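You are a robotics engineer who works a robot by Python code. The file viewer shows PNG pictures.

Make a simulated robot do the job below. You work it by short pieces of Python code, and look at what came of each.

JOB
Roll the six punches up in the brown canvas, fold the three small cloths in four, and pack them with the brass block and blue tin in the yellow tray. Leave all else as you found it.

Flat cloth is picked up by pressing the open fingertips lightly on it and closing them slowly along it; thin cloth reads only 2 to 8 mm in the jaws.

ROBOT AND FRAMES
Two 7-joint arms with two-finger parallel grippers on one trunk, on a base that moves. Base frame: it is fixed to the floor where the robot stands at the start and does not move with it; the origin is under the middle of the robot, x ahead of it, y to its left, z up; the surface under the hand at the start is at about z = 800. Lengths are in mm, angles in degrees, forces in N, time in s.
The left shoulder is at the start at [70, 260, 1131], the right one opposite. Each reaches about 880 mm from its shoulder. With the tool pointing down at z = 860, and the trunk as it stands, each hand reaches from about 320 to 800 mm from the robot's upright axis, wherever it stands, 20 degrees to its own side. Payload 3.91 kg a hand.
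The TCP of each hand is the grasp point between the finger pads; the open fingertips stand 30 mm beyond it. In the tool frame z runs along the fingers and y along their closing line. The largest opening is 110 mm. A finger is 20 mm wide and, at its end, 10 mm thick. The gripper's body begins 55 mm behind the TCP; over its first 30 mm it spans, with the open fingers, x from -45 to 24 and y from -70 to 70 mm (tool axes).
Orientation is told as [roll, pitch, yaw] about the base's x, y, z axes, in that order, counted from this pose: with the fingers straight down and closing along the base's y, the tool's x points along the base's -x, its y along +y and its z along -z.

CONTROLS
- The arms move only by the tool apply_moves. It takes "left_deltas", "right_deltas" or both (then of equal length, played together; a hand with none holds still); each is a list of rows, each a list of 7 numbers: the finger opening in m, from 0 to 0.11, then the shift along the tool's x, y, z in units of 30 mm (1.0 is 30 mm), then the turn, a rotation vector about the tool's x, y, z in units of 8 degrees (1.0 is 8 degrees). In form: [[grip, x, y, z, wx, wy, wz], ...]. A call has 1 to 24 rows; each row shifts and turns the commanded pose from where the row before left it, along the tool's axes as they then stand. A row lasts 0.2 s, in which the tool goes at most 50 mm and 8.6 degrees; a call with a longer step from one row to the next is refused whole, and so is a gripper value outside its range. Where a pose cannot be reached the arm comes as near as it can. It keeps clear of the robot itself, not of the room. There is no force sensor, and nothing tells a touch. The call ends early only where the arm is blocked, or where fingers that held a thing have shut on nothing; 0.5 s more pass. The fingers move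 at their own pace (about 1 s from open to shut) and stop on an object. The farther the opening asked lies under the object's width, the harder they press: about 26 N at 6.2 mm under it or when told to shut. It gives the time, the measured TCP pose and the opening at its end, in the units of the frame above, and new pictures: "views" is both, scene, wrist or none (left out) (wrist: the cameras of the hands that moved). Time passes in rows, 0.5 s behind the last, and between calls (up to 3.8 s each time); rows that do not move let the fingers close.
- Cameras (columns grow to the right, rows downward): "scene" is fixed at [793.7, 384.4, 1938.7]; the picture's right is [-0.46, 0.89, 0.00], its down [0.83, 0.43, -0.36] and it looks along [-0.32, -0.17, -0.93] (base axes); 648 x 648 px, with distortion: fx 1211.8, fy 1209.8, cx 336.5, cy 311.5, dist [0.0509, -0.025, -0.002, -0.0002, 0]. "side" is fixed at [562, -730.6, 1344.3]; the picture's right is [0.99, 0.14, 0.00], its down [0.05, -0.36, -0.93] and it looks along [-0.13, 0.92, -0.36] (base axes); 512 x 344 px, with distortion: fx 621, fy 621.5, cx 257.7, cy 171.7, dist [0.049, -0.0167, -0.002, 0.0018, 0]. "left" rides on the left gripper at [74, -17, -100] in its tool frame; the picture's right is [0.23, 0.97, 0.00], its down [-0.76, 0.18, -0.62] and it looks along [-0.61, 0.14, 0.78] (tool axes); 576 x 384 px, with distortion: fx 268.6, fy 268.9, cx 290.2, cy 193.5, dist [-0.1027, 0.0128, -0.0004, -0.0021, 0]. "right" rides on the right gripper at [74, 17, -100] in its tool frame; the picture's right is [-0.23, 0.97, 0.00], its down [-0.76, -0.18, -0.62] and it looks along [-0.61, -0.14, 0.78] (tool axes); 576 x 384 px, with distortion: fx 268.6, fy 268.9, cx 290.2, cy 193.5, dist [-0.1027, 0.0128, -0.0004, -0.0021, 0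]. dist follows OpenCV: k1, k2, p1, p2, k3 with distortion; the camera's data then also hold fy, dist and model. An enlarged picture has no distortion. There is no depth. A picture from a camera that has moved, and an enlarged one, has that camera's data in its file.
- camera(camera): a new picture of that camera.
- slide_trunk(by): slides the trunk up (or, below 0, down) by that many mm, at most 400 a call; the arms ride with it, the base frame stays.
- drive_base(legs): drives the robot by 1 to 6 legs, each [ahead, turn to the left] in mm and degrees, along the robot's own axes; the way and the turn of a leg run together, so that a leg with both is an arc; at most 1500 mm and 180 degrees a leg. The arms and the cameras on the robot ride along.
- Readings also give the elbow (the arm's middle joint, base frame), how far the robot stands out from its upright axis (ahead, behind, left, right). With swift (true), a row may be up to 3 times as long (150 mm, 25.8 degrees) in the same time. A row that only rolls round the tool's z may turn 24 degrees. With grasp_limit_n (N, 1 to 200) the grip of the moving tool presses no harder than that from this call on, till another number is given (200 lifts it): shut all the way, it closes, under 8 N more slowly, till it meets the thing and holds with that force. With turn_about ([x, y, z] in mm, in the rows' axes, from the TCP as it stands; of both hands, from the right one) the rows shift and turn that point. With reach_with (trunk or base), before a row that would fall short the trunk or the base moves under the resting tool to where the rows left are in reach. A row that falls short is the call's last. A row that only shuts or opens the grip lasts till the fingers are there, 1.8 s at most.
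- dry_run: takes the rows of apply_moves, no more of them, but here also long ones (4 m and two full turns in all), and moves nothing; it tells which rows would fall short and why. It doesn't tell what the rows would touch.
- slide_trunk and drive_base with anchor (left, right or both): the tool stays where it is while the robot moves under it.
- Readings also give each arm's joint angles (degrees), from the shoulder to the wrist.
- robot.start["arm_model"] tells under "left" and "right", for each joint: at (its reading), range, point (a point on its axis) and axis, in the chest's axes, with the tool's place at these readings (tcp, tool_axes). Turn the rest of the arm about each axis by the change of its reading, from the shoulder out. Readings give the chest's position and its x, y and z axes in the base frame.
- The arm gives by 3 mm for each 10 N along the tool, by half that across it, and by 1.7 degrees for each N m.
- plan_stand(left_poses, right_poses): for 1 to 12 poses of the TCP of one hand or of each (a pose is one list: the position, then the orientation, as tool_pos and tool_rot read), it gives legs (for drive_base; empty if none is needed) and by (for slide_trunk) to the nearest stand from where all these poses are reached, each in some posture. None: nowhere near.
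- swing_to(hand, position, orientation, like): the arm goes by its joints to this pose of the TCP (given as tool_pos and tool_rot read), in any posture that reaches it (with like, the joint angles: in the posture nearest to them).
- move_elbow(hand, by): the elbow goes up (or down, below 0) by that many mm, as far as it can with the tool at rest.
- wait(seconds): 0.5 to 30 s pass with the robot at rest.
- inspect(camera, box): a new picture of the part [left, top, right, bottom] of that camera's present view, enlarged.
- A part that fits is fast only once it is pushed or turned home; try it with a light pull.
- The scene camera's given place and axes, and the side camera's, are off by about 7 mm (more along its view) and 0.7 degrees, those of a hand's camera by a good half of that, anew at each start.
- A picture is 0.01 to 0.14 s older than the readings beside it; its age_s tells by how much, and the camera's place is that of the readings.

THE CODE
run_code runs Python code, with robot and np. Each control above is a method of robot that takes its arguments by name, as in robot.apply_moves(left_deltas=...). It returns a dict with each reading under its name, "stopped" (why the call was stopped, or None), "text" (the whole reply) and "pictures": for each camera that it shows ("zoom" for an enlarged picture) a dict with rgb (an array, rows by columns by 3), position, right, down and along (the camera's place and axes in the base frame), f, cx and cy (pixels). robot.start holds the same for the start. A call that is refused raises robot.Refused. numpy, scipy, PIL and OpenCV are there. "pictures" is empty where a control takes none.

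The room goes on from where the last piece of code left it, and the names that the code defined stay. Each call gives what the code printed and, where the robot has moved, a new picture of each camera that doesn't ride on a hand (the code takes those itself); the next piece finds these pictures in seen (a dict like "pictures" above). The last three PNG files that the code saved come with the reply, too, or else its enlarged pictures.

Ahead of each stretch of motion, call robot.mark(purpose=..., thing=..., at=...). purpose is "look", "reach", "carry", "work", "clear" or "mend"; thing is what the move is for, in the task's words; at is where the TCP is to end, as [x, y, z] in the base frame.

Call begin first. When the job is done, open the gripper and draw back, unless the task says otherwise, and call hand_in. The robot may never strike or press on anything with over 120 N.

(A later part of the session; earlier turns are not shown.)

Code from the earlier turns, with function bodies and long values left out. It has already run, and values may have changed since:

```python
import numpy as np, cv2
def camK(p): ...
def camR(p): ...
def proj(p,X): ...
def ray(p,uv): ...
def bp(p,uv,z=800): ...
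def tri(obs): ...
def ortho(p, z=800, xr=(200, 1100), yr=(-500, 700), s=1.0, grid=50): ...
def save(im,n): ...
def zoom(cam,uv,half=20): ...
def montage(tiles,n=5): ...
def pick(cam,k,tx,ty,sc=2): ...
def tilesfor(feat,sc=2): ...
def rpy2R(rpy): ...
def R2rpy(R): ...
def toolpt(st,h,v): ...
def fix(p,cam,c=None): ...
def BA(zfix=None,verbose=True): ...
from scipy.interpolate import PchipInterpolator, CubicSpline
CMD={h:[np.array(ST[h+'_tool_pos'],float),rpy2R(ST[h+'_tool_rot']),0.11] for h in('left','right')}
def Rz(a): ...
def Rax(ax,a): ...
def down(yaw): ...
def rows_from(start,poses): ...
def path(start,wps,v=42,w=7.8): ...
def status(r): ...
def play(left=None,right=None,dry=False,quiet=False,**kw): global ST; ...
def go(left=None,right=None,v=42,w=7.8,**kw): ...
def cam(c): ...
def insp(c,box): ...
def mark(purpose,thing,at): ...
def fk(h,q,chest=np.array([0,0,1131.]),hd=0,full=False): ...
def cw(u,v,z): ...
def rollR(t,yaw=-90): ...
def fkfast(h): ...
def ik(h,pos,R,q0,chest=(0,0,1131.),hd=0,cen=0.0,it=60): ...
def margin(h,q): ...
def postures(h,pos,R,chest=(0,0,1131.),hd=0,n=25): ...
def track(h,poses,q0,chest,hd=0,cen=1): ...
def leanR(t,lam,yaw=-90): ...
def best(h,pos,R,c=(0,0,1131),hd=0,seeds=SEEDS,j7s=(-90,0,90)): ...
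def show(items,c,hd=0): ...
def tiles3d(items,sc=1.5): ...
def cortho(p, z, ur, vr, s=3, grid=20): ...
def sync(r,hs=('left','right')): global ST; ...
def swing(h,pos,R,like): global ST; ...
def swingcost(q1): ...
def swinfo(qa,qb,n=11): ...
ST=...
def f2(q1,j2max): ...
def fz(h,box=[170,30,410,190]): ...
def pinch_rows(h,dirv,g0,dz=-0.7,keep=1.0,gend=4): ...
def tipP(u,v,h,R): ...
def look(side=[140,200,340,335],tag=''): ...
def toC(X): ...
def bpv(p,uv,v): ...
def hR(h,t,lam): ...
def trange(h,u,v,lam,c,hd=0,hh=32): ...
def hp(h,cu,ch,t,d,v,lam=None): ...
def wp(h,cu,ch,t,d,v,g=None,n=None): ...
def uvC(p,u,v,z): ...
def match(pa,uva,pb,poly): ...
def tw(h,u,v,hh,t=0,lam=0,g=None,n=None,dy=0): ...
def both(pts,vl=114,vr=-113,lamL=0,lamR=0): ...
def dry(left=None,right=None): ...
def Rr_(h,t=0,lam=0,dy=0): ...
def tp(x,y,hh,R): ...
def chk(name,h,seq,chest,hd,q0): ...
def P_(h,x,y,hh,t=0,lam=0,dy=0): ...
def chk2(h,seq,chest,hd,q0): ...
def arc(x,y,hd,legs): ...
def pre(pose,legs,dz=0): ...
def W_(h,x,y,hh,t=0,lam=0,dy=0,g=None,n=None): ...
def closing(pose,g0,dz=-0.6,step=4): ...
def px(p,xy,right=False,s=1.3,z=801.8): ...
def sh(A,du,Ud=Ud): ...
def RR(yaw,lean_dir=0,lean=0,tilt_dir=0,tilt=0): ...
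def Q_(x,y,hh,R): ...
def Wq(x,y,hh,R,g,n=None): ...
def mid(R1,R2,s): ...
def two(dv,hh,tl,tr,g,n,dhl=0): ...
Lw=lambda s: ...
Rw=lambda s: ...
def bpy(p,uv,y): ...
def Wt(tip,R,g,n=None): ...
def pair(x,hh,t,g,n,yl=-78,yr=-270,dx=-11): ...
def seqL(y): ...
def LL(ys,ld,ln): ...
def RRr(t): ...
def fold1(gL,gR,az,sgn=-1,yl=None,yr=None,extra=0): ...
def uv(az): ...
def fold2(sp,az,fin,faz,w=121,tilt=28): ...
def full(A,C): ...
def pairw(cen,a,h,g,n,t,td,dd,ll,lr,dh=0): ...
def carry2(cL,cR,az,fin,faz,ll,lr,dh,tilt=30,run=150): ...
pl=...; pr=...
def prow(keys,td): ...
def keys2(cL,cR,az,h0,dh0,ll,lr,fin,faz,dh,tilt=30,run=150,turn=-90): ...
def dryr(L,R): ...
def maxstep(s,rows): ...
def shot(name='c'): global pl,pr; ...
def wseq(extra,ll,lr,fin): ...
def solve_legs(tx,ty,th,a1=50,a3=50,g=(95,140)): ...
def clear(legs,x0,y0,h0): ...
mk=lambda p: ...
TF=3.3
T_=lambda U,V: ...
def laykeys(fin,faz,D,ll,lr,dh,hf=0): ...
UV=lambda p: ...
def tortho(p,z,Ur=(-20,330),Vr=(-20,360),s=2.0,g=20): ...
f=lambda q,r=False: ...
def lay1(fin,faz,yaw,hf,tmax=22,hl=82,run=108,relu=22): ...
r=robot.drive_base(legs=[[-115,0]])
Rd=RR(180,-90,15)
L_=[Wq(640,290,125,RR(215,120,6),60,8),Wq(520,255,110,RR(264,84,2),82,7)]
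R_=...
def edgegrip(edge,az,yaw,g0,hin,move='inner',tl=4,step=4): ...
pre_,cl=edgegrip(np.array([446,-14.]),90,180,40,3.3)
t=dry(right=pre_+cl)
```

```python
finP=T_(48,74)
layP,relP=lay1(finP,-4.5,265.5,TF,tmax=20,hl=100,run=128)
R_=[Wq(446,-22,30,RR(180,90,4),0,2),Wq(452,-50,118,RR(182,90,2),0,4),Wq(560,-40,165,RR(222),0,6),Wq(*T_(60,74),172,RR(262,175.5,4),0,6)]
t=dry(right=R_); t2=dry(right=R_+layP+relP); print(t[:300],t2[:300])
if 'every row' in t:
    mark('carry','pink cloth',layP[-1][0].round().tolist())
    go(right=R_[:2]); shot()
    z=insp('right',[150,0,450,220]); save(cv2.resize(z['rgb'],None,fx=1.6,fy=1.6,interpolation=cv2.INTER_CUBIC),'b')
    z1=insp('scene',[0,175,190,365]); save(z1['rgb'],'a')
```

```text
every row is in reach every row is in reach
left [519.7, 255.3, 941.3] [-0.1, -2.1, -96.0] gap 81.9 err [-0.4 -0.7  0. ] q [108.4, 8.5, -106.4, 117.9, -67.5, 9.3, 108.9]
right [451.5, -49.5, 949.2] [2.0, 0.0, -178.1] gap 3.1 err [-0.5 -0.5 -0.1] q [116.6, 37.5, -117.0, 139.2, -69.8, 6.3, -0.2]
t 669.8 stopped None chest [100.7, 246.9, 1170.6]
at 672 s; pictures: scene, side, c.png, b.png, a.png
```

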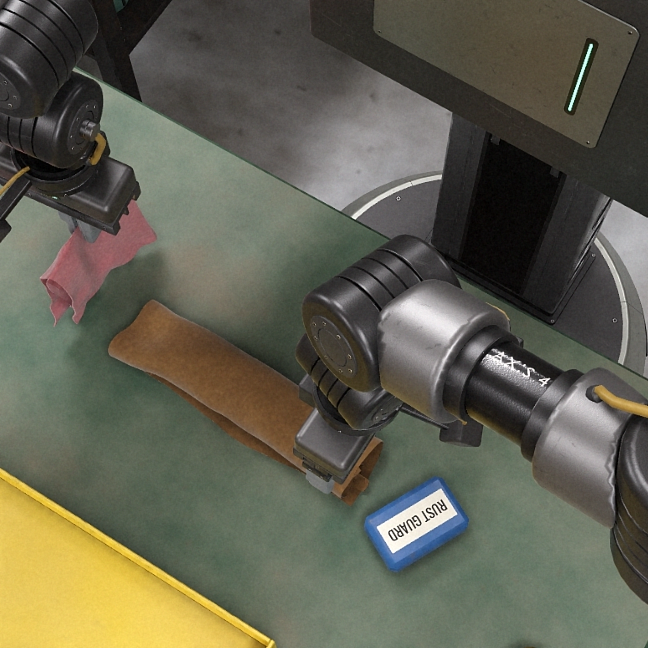

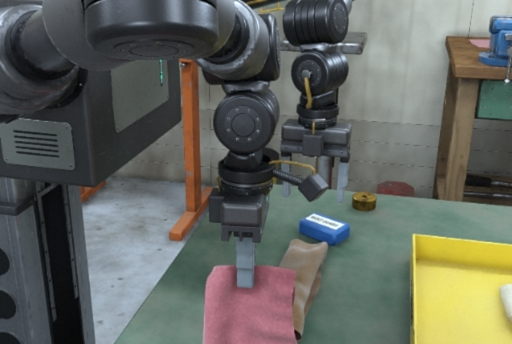

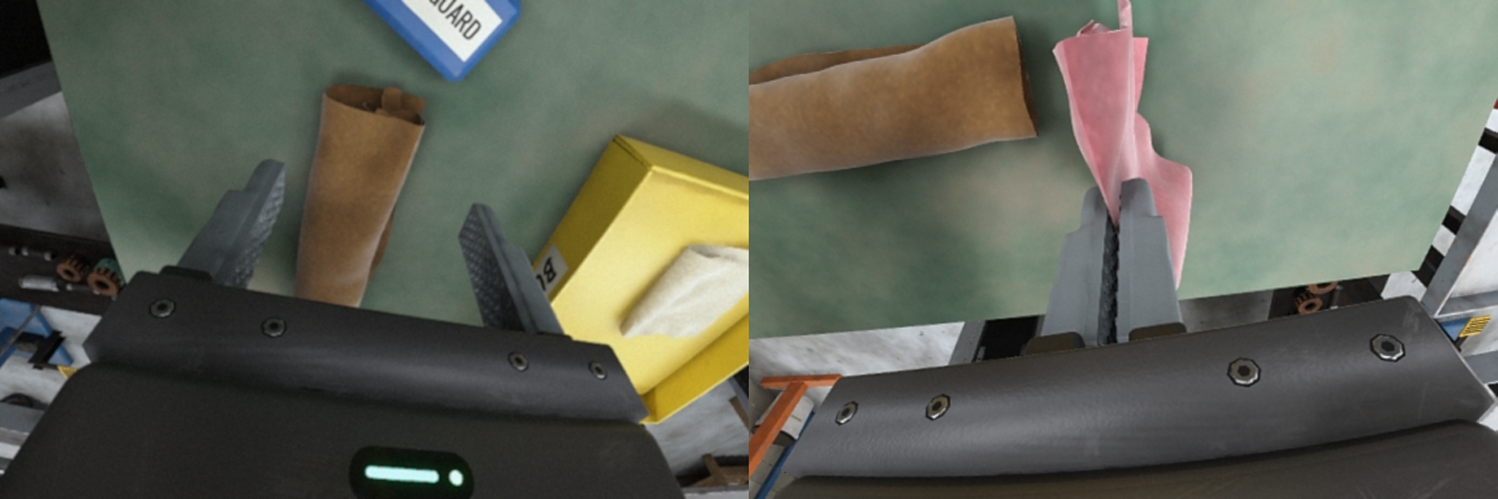

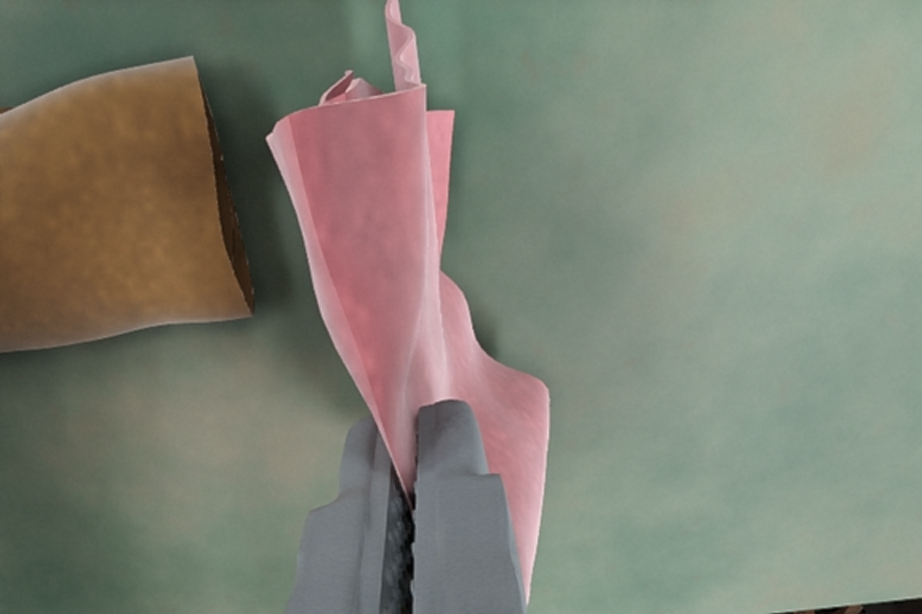

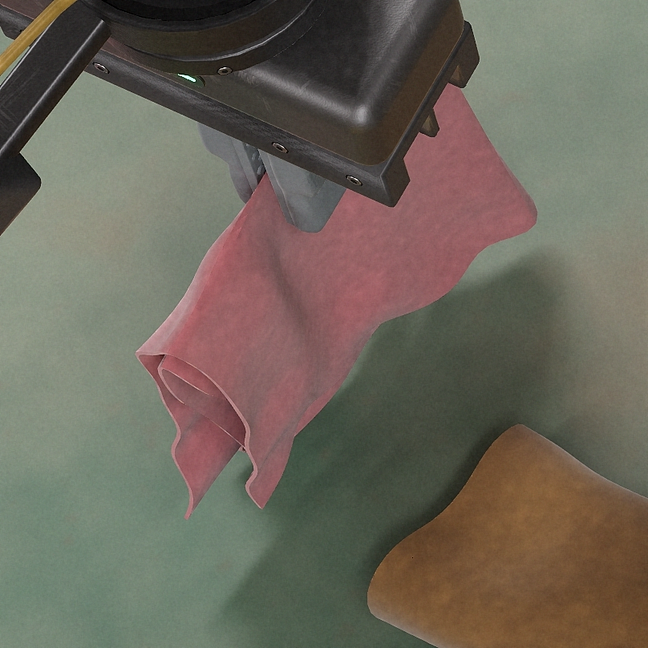

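```python
R2=[Wq(545,-42,172,RR(218),0,6),Wq(*T_(50,74),184,RR(258,175.5,4),0,7)]+layP
t=dry(right=R2); print(t[:300])
if 'every row' in t:
    go(right=R2[:3]); shot('a')
```

```text
every row is in reach
left [520.0, 255.6, 941.1] [-0.1, -2.1, -96.0] gap 81.9 err [-0.1 -0.4 -0.2] q [108.3, 8.4, -106.4, 117.9, -67.5, 9.2, 108.9]
right [837.2, -13.9, 979.1] [12.4, 0.1, -94.5] gap 3.1 err [0.8 0.2 0.2] q [102.1, -4.9, -144.6, 27.1, -56.6, 46.6, -134.6]
t 675.6 stopped None chest [100.9, 247.2, 1171.0]
at 676 s; pictures: scene, side, a.png
```

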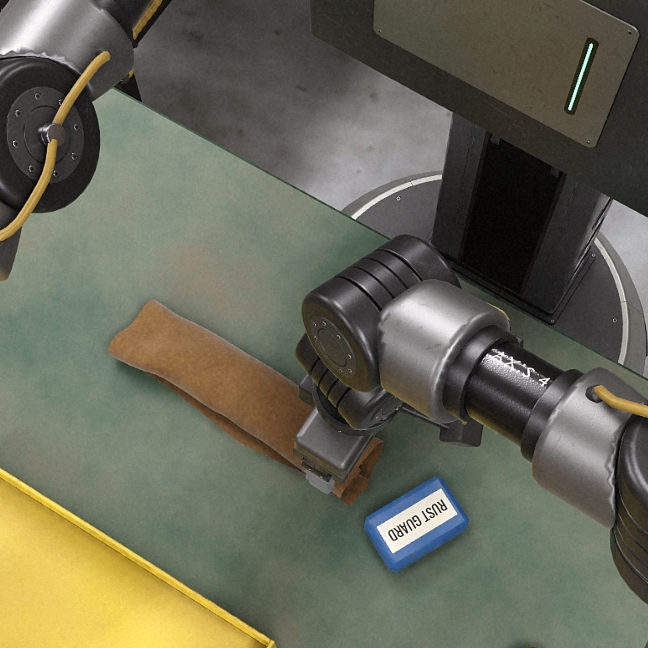

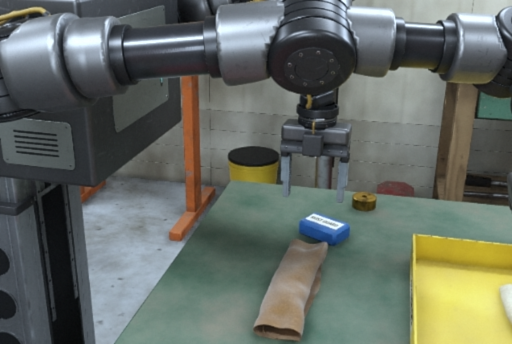

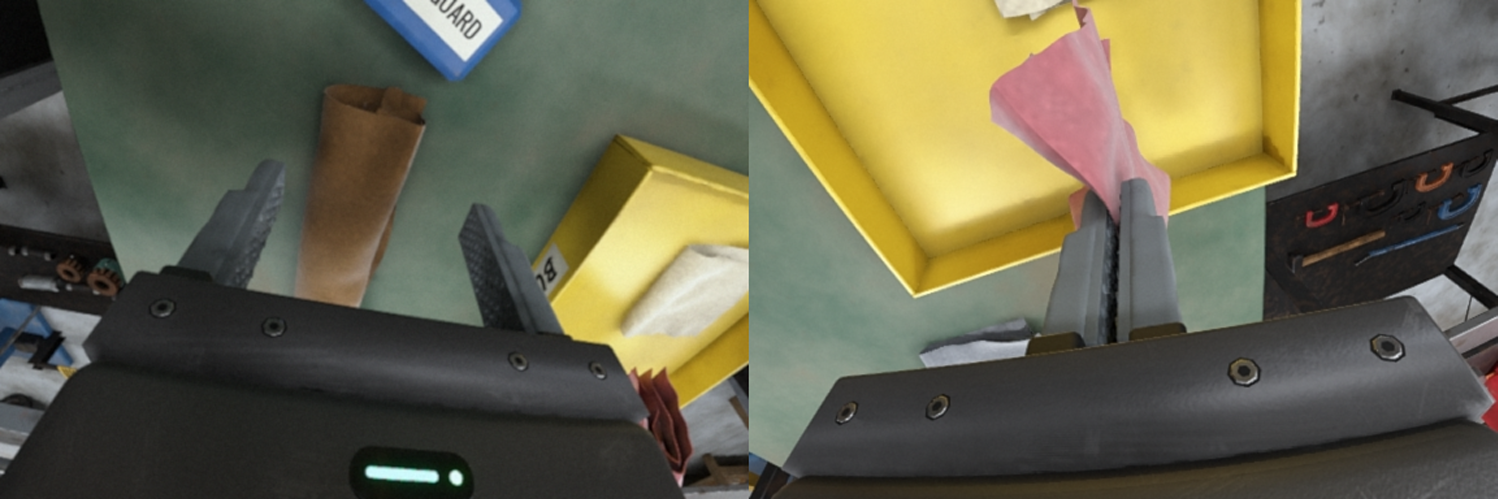

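```python
for q in[(1170,178),(1072,196),(1077,8),(1110,40)]:
    print(q,[UV(px(pr,q,True,z=z)) for z in(840,855,870)])
```

```text
(1170, 178) [array([213.,  20.]), array([209.,  28.]), array([206.,  35.])]
(1072, 196) [array([139.,  30.]), array([140.,  37.]), array([141.,  44.])]
(1077, 8) [array([179., 141.]), array([177., 142.]), array([176., 142.])]
(1110, 40) [array([193., 120.]), array([190., 122.]), array([188., 123.])]
at 676 s; pictures: none, as the robot has not moved
```

```python
layP,relP=lay1(T_(46,68),-4.5,265.5,TF,tmax=20,hl=97,run=128)
t=dry(right=layP[1:]+relP); print(t[:300])
if 'every row' in t:
    go(right=layP[1:]); shot()
    save(tortho(pr,810,(0,220),(-10,200),3),'a')
```

```text
every row is in reach
left [519.9, 255.7, 941.1] [-0.1, -2.1, -96.0] gap 81.9 err [-0.2 -0.3 -0.2] q [108.3, 8.4, -106.4, 117.9, -67.5, 9.2, 108.9]
right [712.9, -10.6, 844.5] [20.0, -0.1, -94.6] gap 3.1 err [ 0.6 -0.3  0.7] q [96.5, 21.2, -119.1, 87.0, -55.1, -10.7, -115.7]
t 680.5 stopped None chest [100.7, 247.4, 1171.1]
at 681 s; pictures: scene, side, c.png, a.png
```

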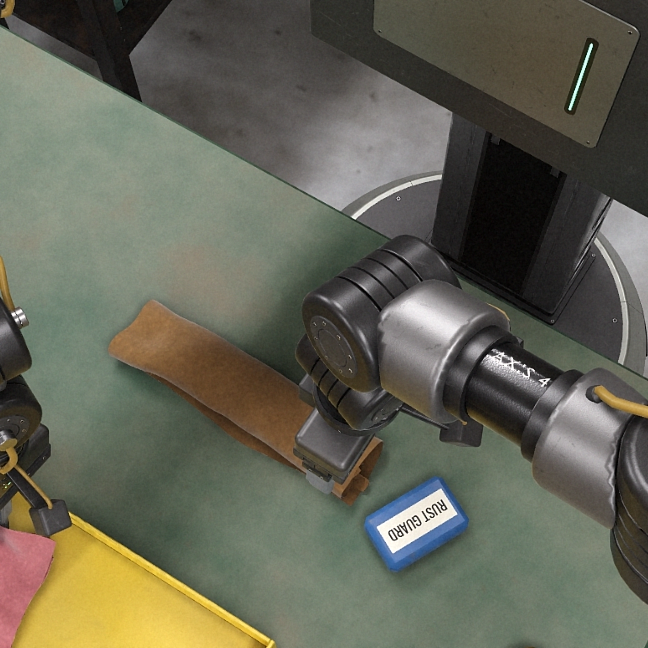

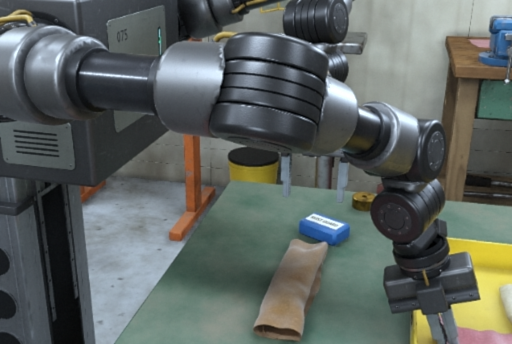

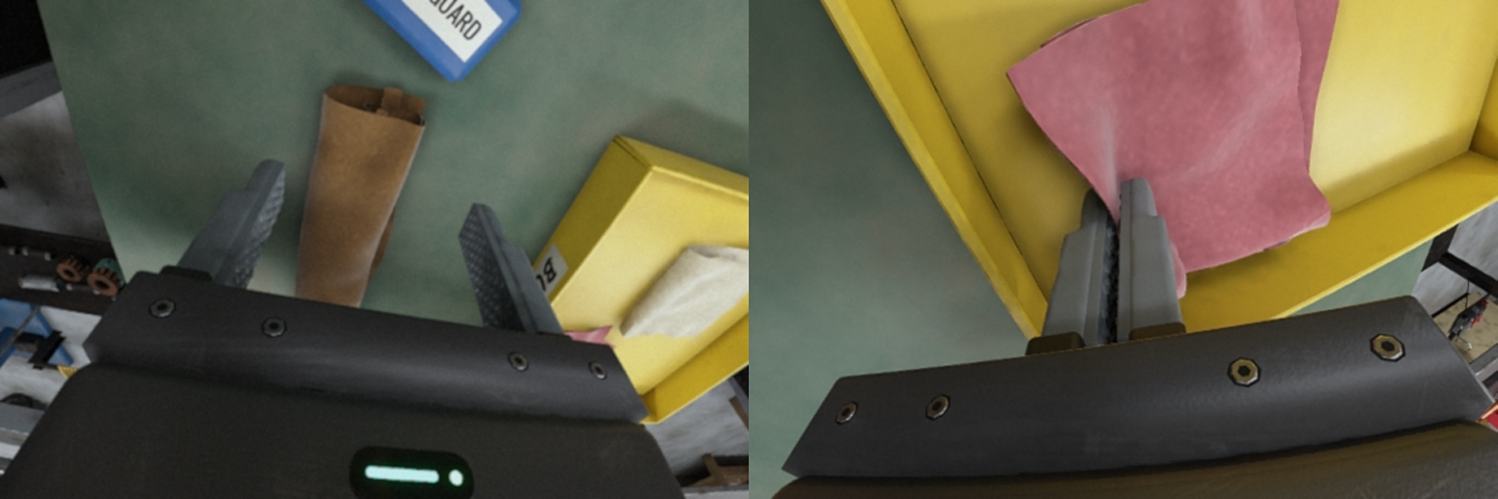

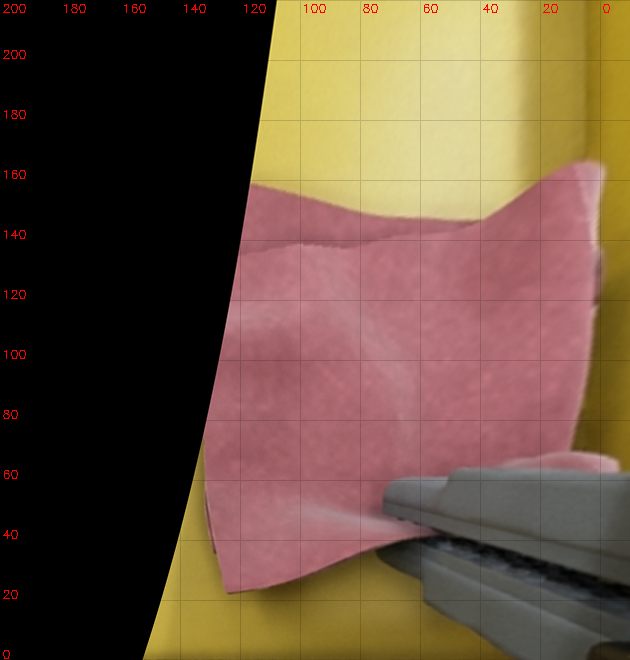

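```python
F=lambda U,h,t,g,n: Wq(*T_(U,68),h+TF,RR(265.5,0,0,175.5,t),g,n)
R_=[F(45,16,14,18,2),F(45,17,12,18,1),F(39,25,5,22,3),F(39,70,0,24,2),Wq(*T_(55,60),125,RR(265.5),50,2)]
t=dry(right=R_); print(t[:300])
if 'every row' in t:
    mark('clear','pink cloth',R_[-1][0].round().tolist())
    go(right=R_); shot()
    save(tortho(pr,810,(0,220),(-10,200),3),'a')
    z=insp('right',[230,0,430,190]); save(cv2.resize(z['rgb'],None,fx=1.6,fy=1.6,interpolation=cv2.INTER_CUBIC),'b')
```

```text
every row is in reach
left [519.9, 255.8, 941.1] [-0.1, -2.1, -96.0] gap 81.9 err [-0.2 -0.2 -0.2] q [108.3, 8.4, -106.4, 117.9, -67.5, 9.2, 108.9]
right [731.2, -19.9, 956.8] [0.1, 0.1, -94.6] gap 50.3 err [ 0.4 -0.1  0.5] q [106.3, 10.7, -121.8, 59.9, -72.6, 28.0, -132.4]
t 683.2 stopped None chest [100.8, 247.5, 1171.1]
at 683 s; pictures: scene, side, c.png, a.png, b.png
```

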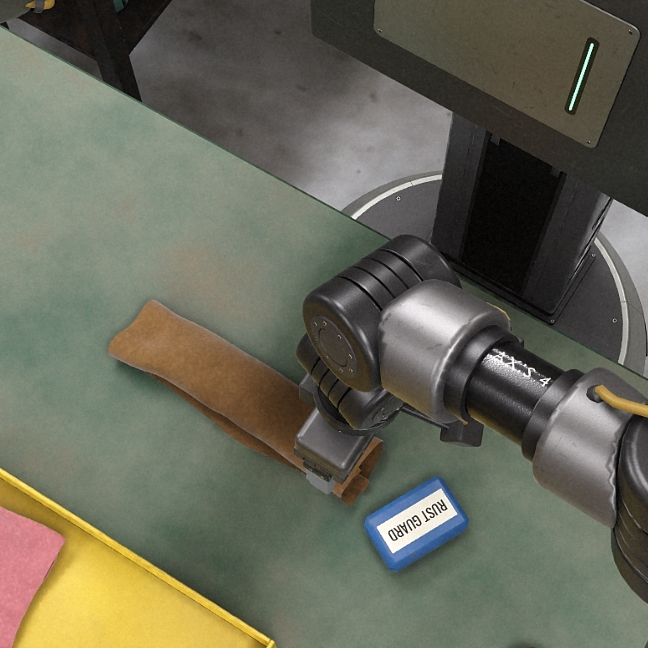

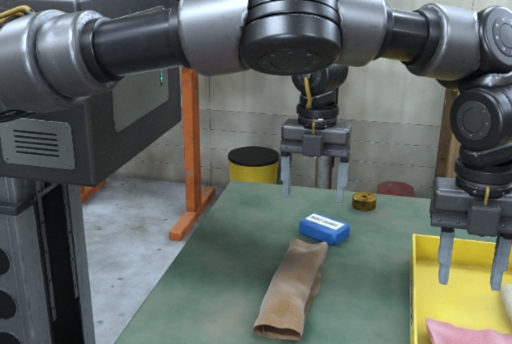

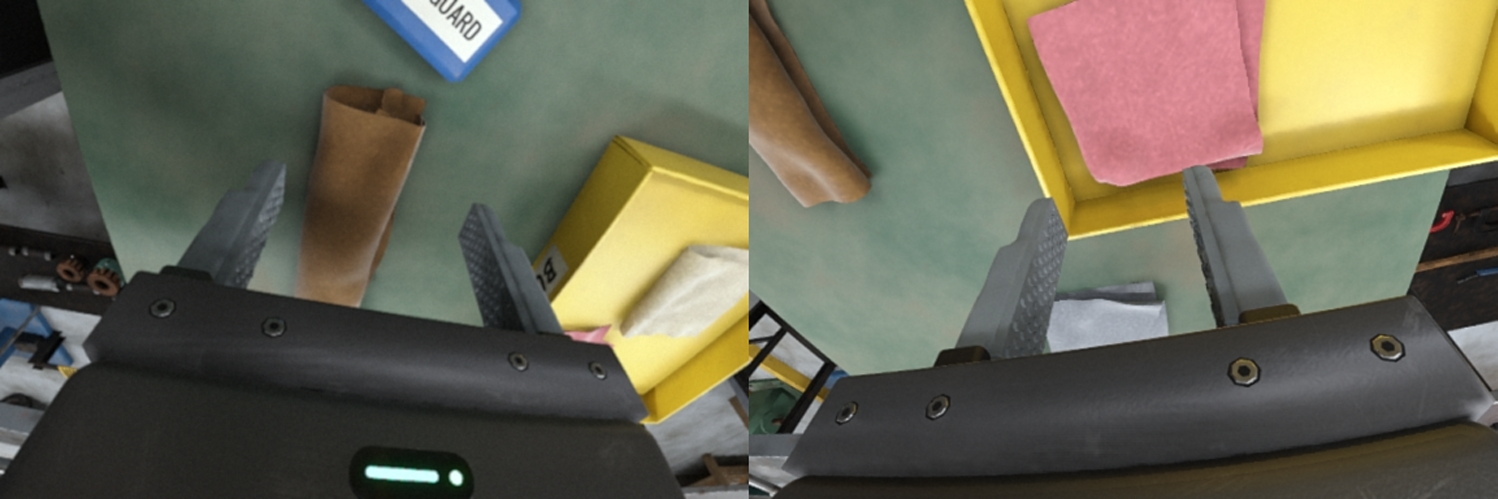

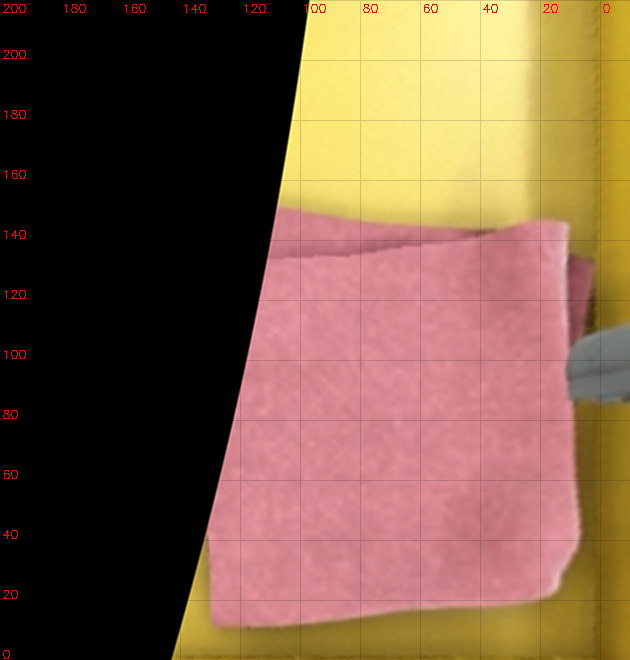

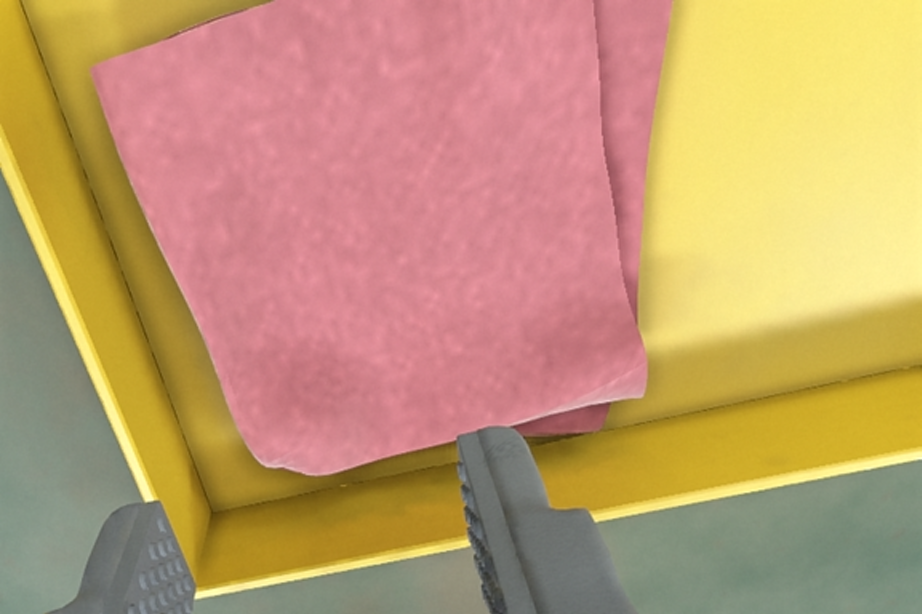

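```python
save(ortho(pl,z=812,xr=(440,620),yr=(120,320),s=3.5,grid=20),'a')
def rollpose(cen,a,h,g,n,dd,ll,lr):
    """a: azimuth from the right hand to the left hand; ll: left top leans inward, lr: right top leans outward"""
    e=uv(a)[0]
    return Wq(*(cen+e*dd),h,RR(a+180,a+180,ll),g,n),Wq(*(cen-e*dd),h,RR(a+180,a+180,lr),g,n)
cenT=T_(155,303)
for b,hd in(((217,238),-6),((235,232),-6),((250,226),-7)):
  c=[b[0],b[1],1171]
  for ll in(8,14,20):
    s=[rollpose(cenT,-4.5,h,0,1,107,ll,ll*0.6) for h in(110,60,5,90)]
    a=[x[0] for x in s]; bb=[x[1] for x in s]
    qa,_,_=ik('left',a[0][0],a[0][1],[100,0,-125,50,-55,20,-20],c,hd,cen=1); qb,_,_=ik('right',bb[0][0],bb[0][1],[100,-10,-120,90,-55,-10,10],c,hd,cen=1)
    print(b,hd,ll,chk2('left',a,c,hd,qa)[0],chk2('right',bb,c,hd,qb)[0])
```

```text
(217, 238) -6 8 [-29, -35, -31] [13, 12, 13]
(217, 238) -6 14 [1, -8, -1] [13, 13, 13]
(217, 238) -6 20 [13, 10, 12] [13, 13, 13]
(235, 232) -6 8 [-5, -15, -10] [13, 12, 13]
(235, 232) -6 14 [11, 9, 10] [13, 12, 13]
(235, 232) -6 20 [17, 16, 17] [13, 12, 13]
(250, 226) -7 8 [12, 8, 11] [11, 10, 11]
(250, 226) -7 14 [18, 17, 18] [11, 10, 11]
(250, 226) -7 20 [22, 22, 21] [11, 10, 10]
at 683 s; pictures: a.png
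```

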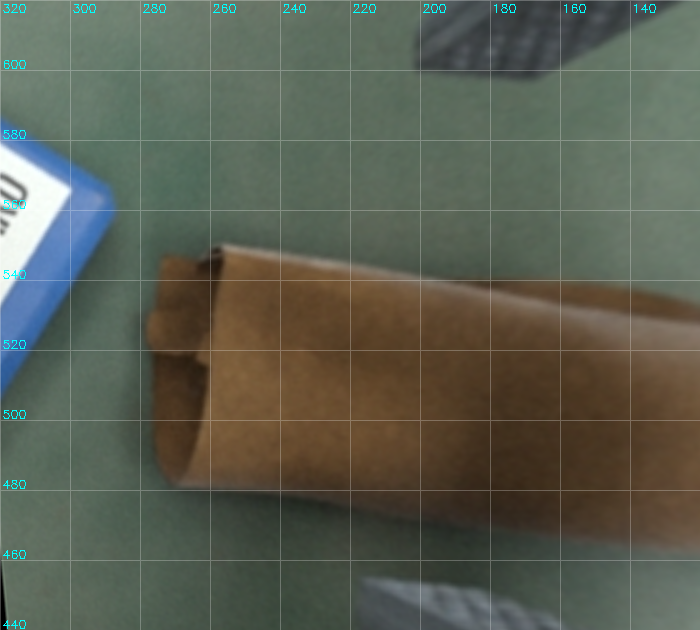

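```python
eL=np.array([514,247.]); eR=np.array([490,21.]); cenR=(eL+eR)/2; aR=np.degrees(np.arctan2(*(eL-eR)[::-1])); ddR=np.linalg.norm(eL-eR)/2; print(aR,ddR)
RRo=RR(aR+180)
L_=[Wq(*eL,100,RRo,84,5),Wq(*eL,48,RRo,84,3)]; R_=[Wq(580,5,115,RRo,84,5),Wq(*eR,48,RRo,84,3)]
t=dry(left=L_+[Wq(*eL,0,RRo,84,3)],right=R_+[Wq(*eR,0,RRo,84,3)]); print(t[:300])
if 'every row' in t:
    mark('reach','canvas roll',[514,247,831])
    go(left=L_,right=R_); shot()
    save(np.hstack([ortho(p,z=812,xr=(430,590),yr=(-30,300),s=2.2,grid=20) for p in (pl,pr)]),'a')
```

```text
83.93821121127137 113.63538181394033
every row is in reach
left [513.5, 246.6, 878.8] [0.2, 0.1, -96.0] gap 81.9 err [-0.5 -0.4 -0.5] q [101.3, 3.8, -110.9, 114.5, -67.3, 2.0, 109.0]
right [490.2, 20.6, 878.7] [0.2, 0.0, -95.9] gap 84.0 err [ 0.2 -0.4 -0.6] q [102.7, 25.9, -115.3, 127.1, -67.6, -2.6, -81.9]
t 685.3 stopped None chest [100.9, 247.2, 1171.9]
at 685 s; pictures: scene, side, c.png, a.png
```

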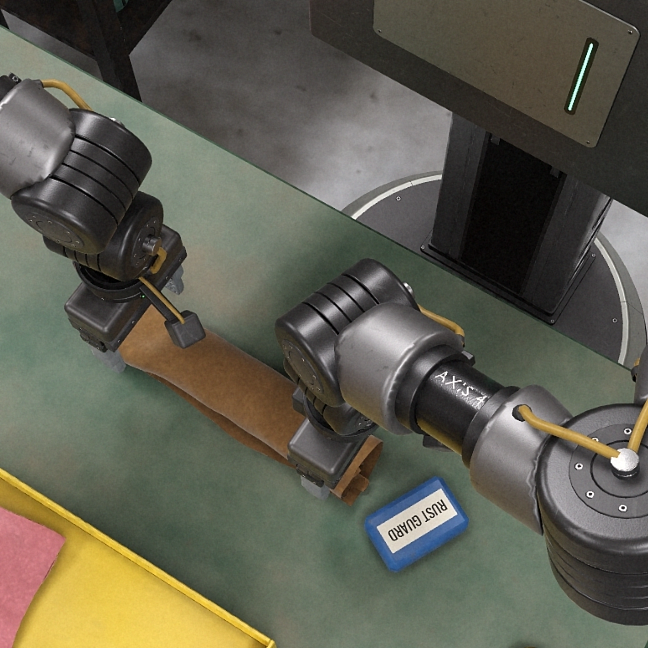

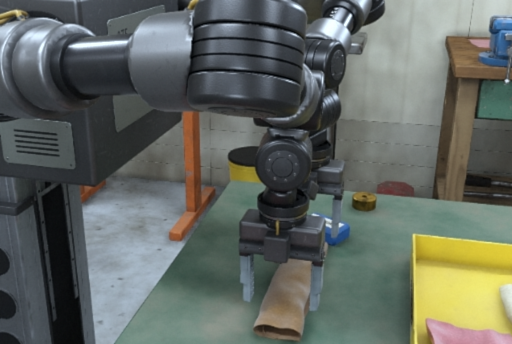

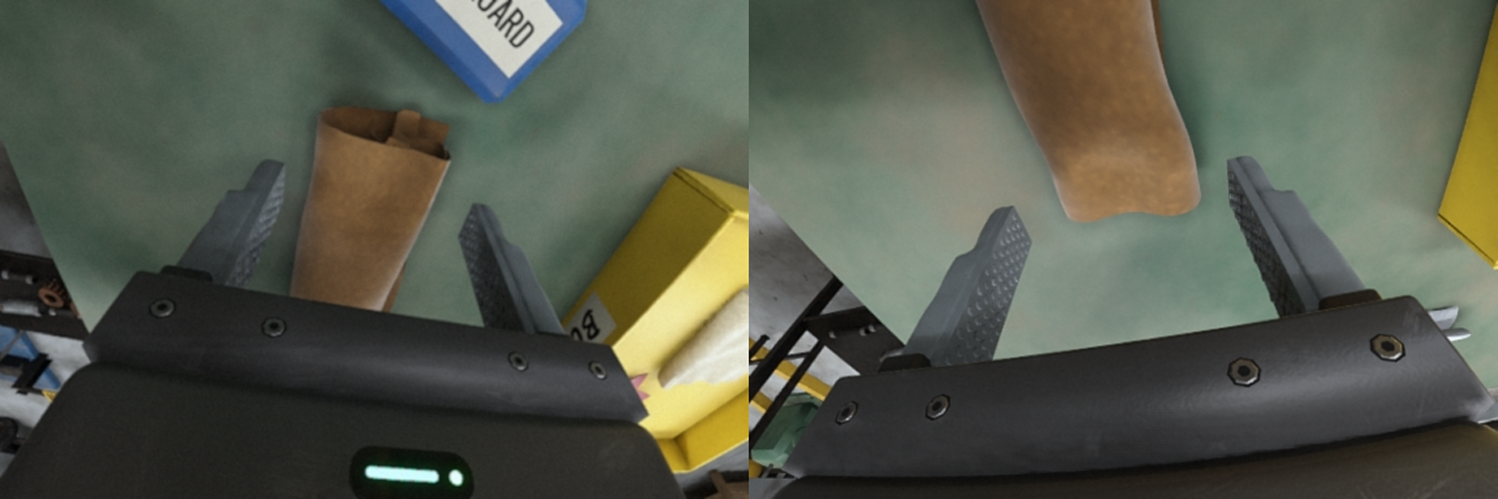

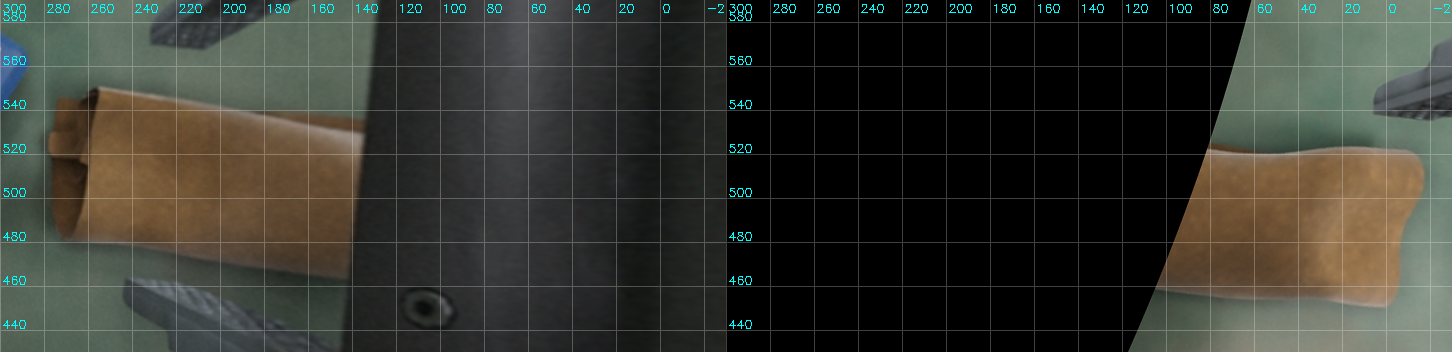

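```python
eR=np.array([488.5,21.]); e_=uv(aR)[0]
L_=[Wq(*eL,10,RRo,82,3),Wq(*eL,-0.5,RRo,82,2)]; R_=[Wq(*eR,10,RRo,82,3),Wq(*eR,-0.5,RRo,82,2)]
gs=list(np.arange(78,9,-4.))+[0,0,0]
for k,g in enumerate(gs):
    s=0.12*(k+1); L_.append(Wq(*(eL-e_*s),-0.8,RRo,g,1)); R_.append(Wq(*(eR+e_*s),-0.8,RRo,g,1))
t=dry(left=L_,right=R_); print(t[:300])
if 'every row' in t:
    r=go(left=L_,right=R_); shot()
    z=insp('scene',[90,260,400,520]); save(z['rgb'],'a')
```

```text
every row is in reach
left [513.1, 244.2, 830.5] [-0.1, 0.0, -96.1] gap 6.5 err [-0.6 -0.3  0. ] q [95.7, 2.4, -114.9, 110.5, -64.8, -2.9, 106.1]
right [489.5, 22.9, 830.4] [0.0, 0.1, -95.9] gap 6.8 err [ 0.7 -0.6 -0.1] q [95.8, 24.9, -117.3, 123.2, -66.0, -8.8, -85.0]
t 695.0 stopped None chest [100.6, 247.3, 1173.1]
at 695 s; pictures: scene, side, c.png, a.png
```

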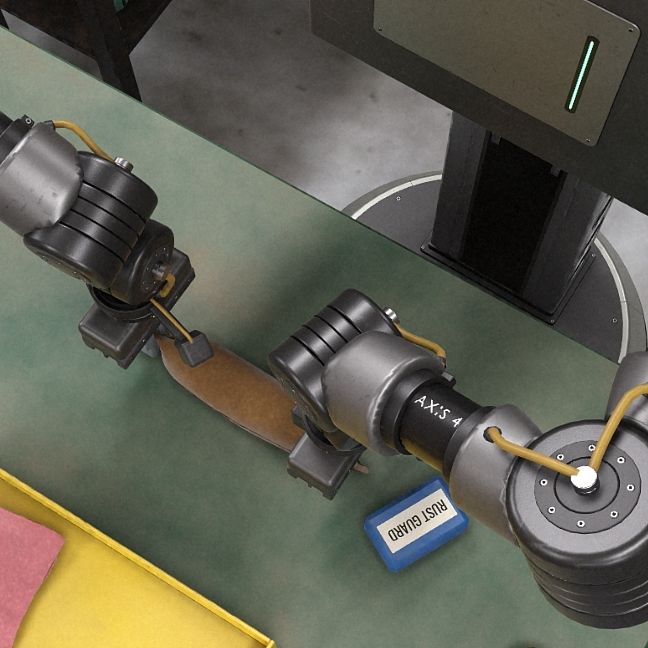

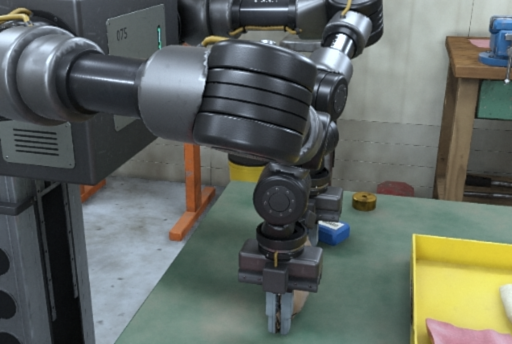

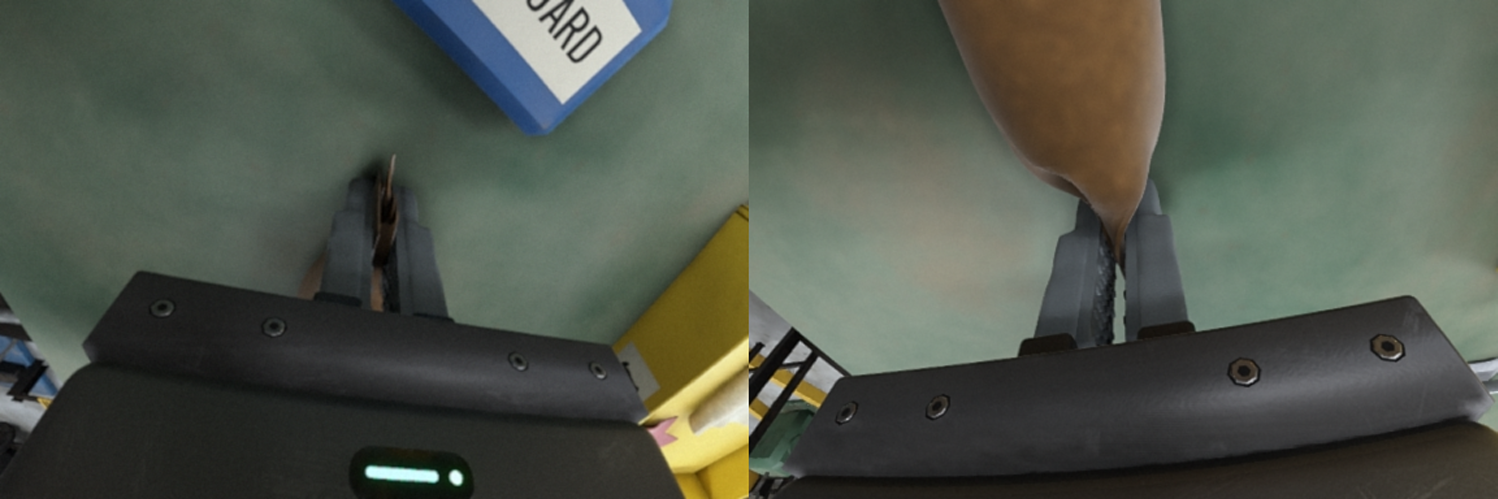

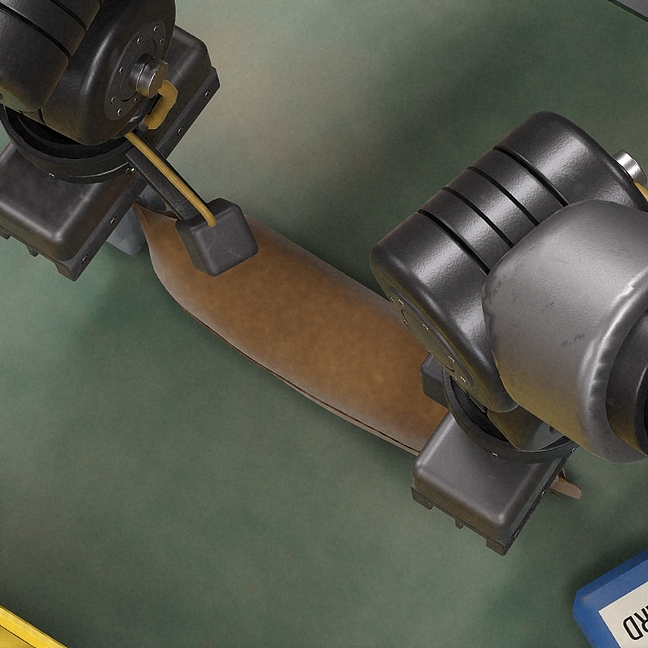

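```python
print(ST['text'])
shot('c')
ps=cam('scene'); pd=cam('side')
save(cv2.resize(ps['rgb'],None,fx=1.5,fy=1.5,interpolation=cv2.INTER_CUBIC),'a')
save(cv2.resize(pd['rgb'],None,fx=2,fy=2,interpolation=cv2.INTER_CUBIC),'b')
```

```text
time: 695.0
left_tool_pos: [513.1, 244.2, 830.5]
left_tool_rot: [-0.1, 0.0, -96.1]
left_finger_gap: 6.5
left_joint angles: [95.7, 2.4, -114.9, 110.5, -64.8, -2.9, 106.1]
left_elbow: [573.0, 447.0, 1198.0]
right_tool_pos: [489.5, 22.9, 830.4]
right_tool_rot: [0.0, 0.1, -95.9]
right_finger_gap: 6.8
right_joint angles: [95.8, 24.9, -117.3, 123.2, -66.0, -8.8, -85.0]
right_elbow: [482.0, -189.0, 1195.0]
left joints allow a turn about the tool's z of: [280.0, -70.0]
right joints allow a turn about the tool's z of: [250.0, -90.0]
trunk travel left (down, up): [-681.0, 259.0]
robot x, y, heading: [99.2, 251.0, -6.1]
stands out: [510.0, 280.0, 330.0, 470.0]
chest position: [100.6, 247.3, 1173.1]
chest axes: [[0.9945, -0.1045, 0.0001], [0.1045, 0.9945, 0.0002], [-0.0001, -0.0001, 1.0]]
at 695 s; pictures: c.png, a.png, b.png
```

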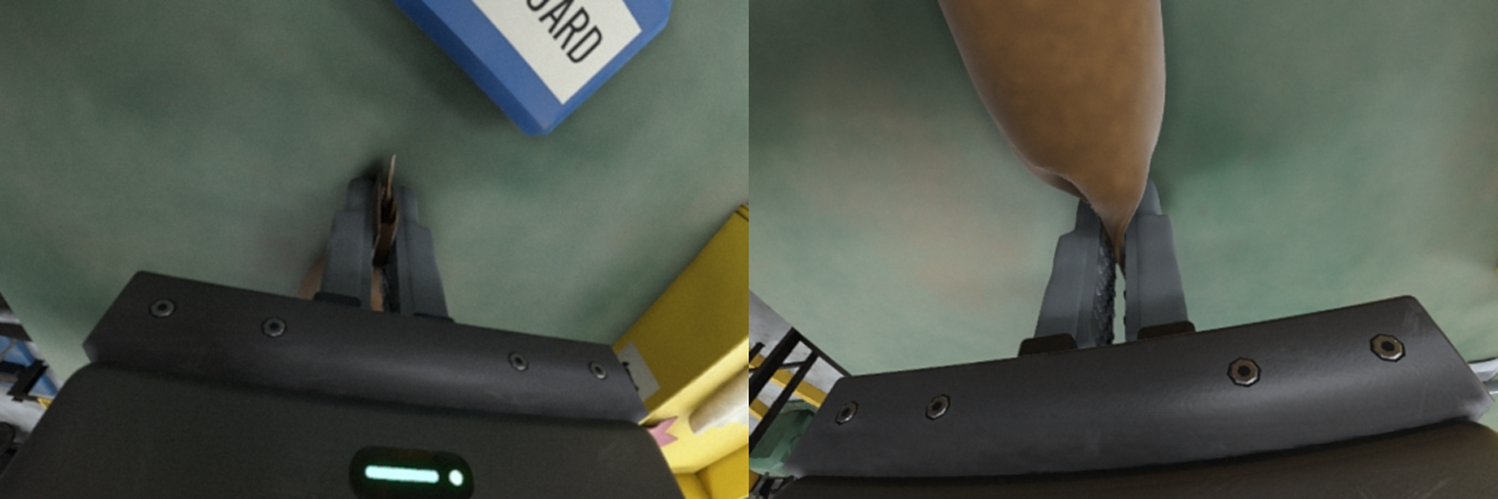

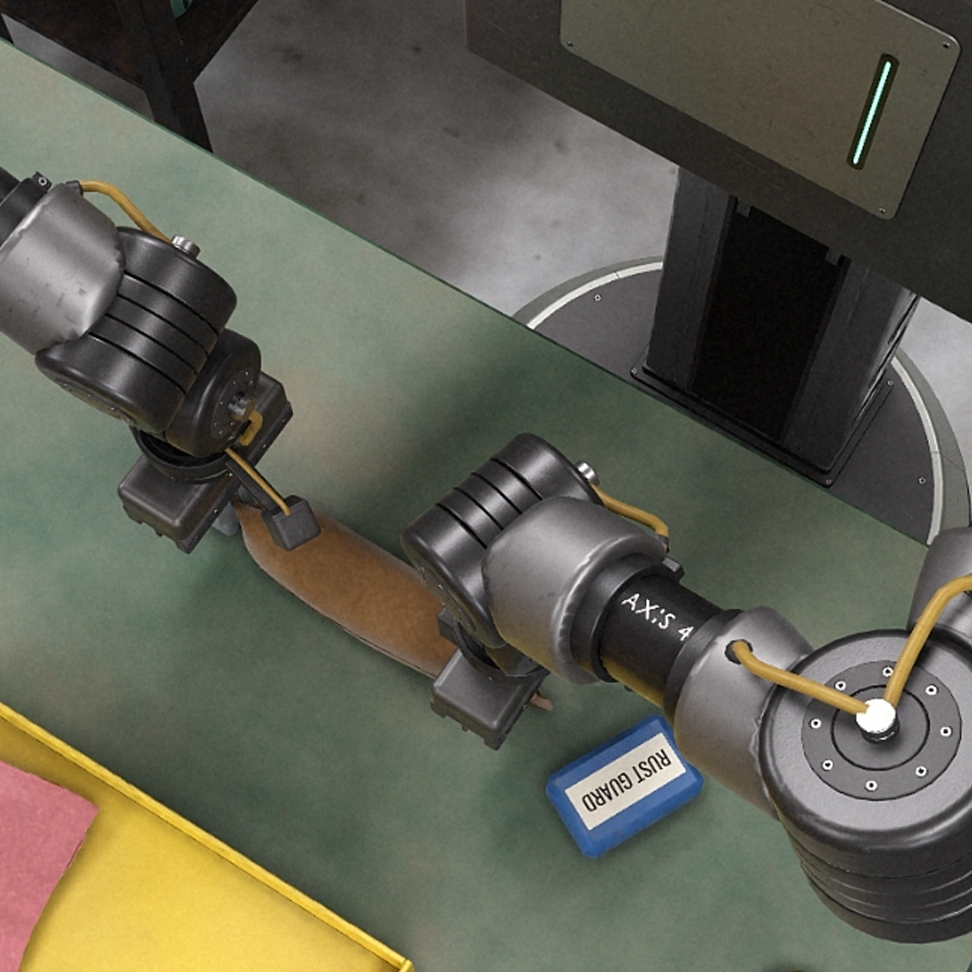

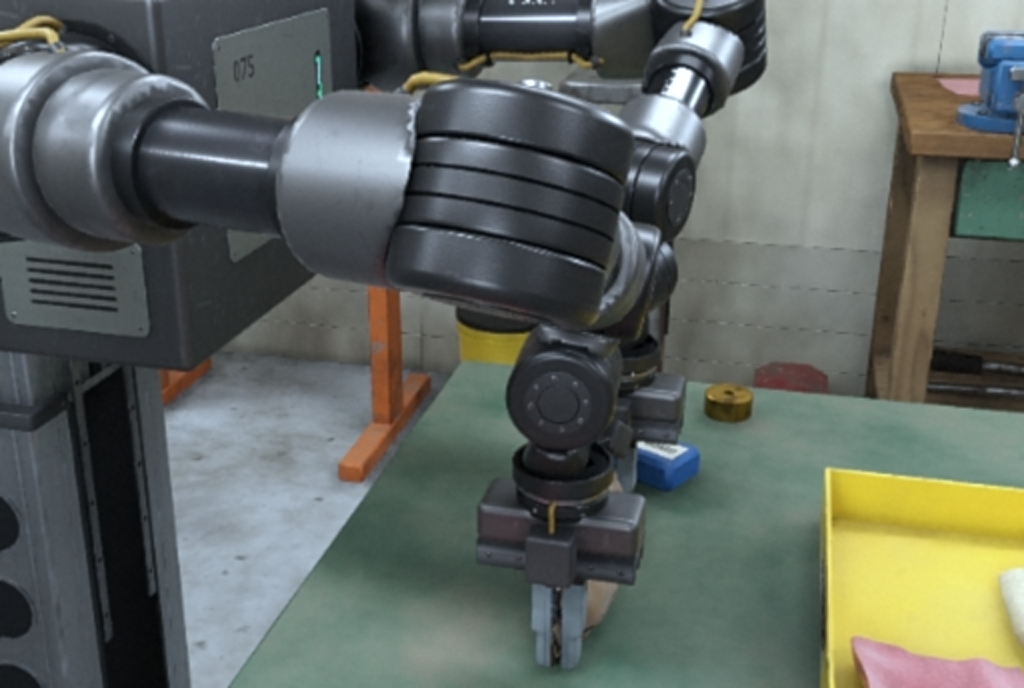

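```python
c0=(np.array([513.73,244.49])+np.array([488.77,23.51]))/2; print(c0, aR)
a0=np.degrees(np.arctan2(244.49-23.51,513.73-488.77)); print(a0)
def rrows(keys):
    """keys: (n,cx,cy,a,h,dd,ll,lr)"""
    K=np.array(keys,float); T=np.cumsum(K[:,0]); V=PchipInterpolator(T,K[:,1:])(np.arange(1,T[-1]+1))
    L=[];R=[]
    for cx,cy,a,h,dd,ll,lr in V:
        l,r=rollpose(np.array([cx,cy]),a,h,0,1,dd,ll,lr); L.append(list(l[:3])); R.append(list(r[:3]))
    return L,R
k_l=[(0,*c0,a0,-0.8,111.2,0,0),(3,*c0,a0,22,109,0,0),(4,c0[0]+8,c0[1]+6,a0-2,80,107.5,0,0)]
L,R=rrows(k_l); print(maxstep(CMD['left'],L),maxstep(CMD['right'],R)); print(dryr(L,R)[:300])
cenT=T_(155,303); print(cenT)
legs=[[141,0]]
print(arc(99.2,251,-6.1,legs),clear(legs,99.2,251,-6.1))
lT,rT=rollpose(cenT,-4.5,TF+4,0,1,107.5,14,8)
print(lT[0],rT[0]); print(pre(lT,legs)[0],pre(rT,legs)[0])
cp=pre((np.r_[cenT,900],np.eye(3)),legs)[0][:2]; print(cp)
k_r=k_l+[(6,570,170,52,112,107.5,3,2),(6,650,210,18,115,107.5,9,5),(5,*cp,-4.5,115,107.5,14,8)]
L,R=rrows(k_r); print(len(L),maxstep(CMD['left'],L),maxstep(CMD['right'],R)); print(dryr(L,R))
```

```text
[501.25 134.  ] 83.93821121127137
83.55567457408526
(np.float64(18.225222708207465), np.float64(0.7544642857142021)) (np.float64(17.875499729265144), np.float64(0.7544642857142021))
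every row is in reach
[849.59529273 214.60479228]
(np.float64(239.40165012278186), np.float64(236.01676594159113), -6.1) (105, 328)
[949.52862218 206.73986869 837.70887179] [738.26435706 223.36672694 838.30804206]
[809.32697205 221.72310275 837.70887179] [598.06270693 238.349961   838.30804206]
[709.39364261 229.58802634]
24 (np.float64(23.016775271606438), np.float64(6.272481658940121)) (np.float64(18.413174672641055), np.float64(6.2510518590593795))
every row is in reach
at 695 s; pictures: scene, side
```

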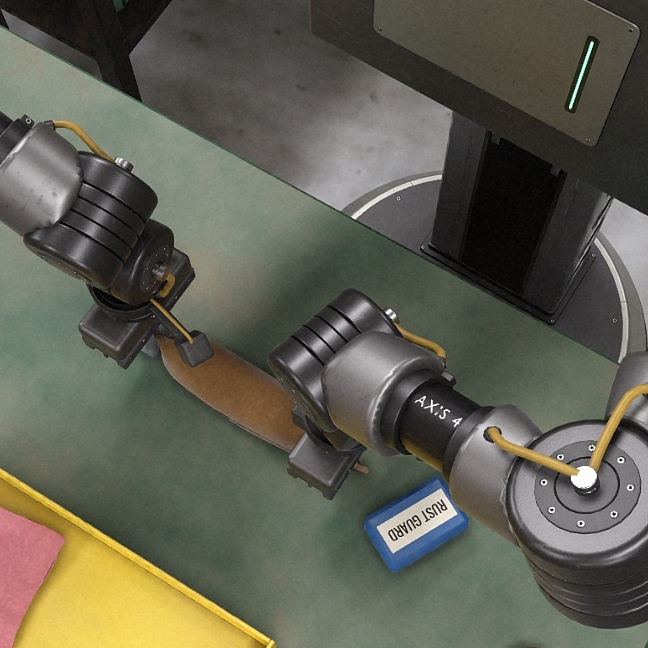

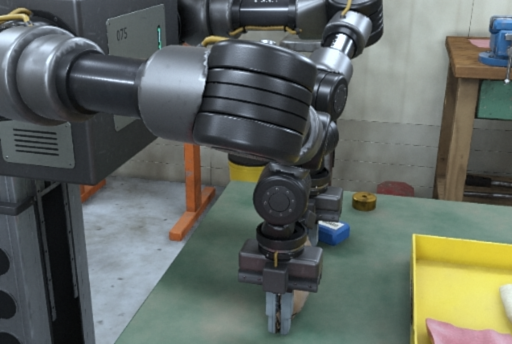

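```python
mark('carry','canvas roll with six punches',[c0[0]+8,c0[1]+6,911])
L,R=rrows(k_l); r=play(left=L,right=R)
shot('c')
pd=insp('side',[200,180,400,340]); save(pd['rgb'],'b')
```

```text
left [525.8, 246.6, 910.8] [0.0, 0.0, -98.4] gap 6.5 err [ 0.8  0.3 -0.5] q [105.0, 5.1, -108.7, 113.9, -68.3, 6.7, 105.3]
right [494.8, 32.9, 910.4] [-0.1, -0.2, -98.4] gap 5.8 err [ 1.3 -0.8 -0.9] q [106.5, 24.5, -112.6, 127.4, -68.9, 2.8, -77.2]
t 697.1 stopped None chest [101.7, 247.3, 1171.2]
at 697 s; pictures: scene, side, c.png, b.png
```

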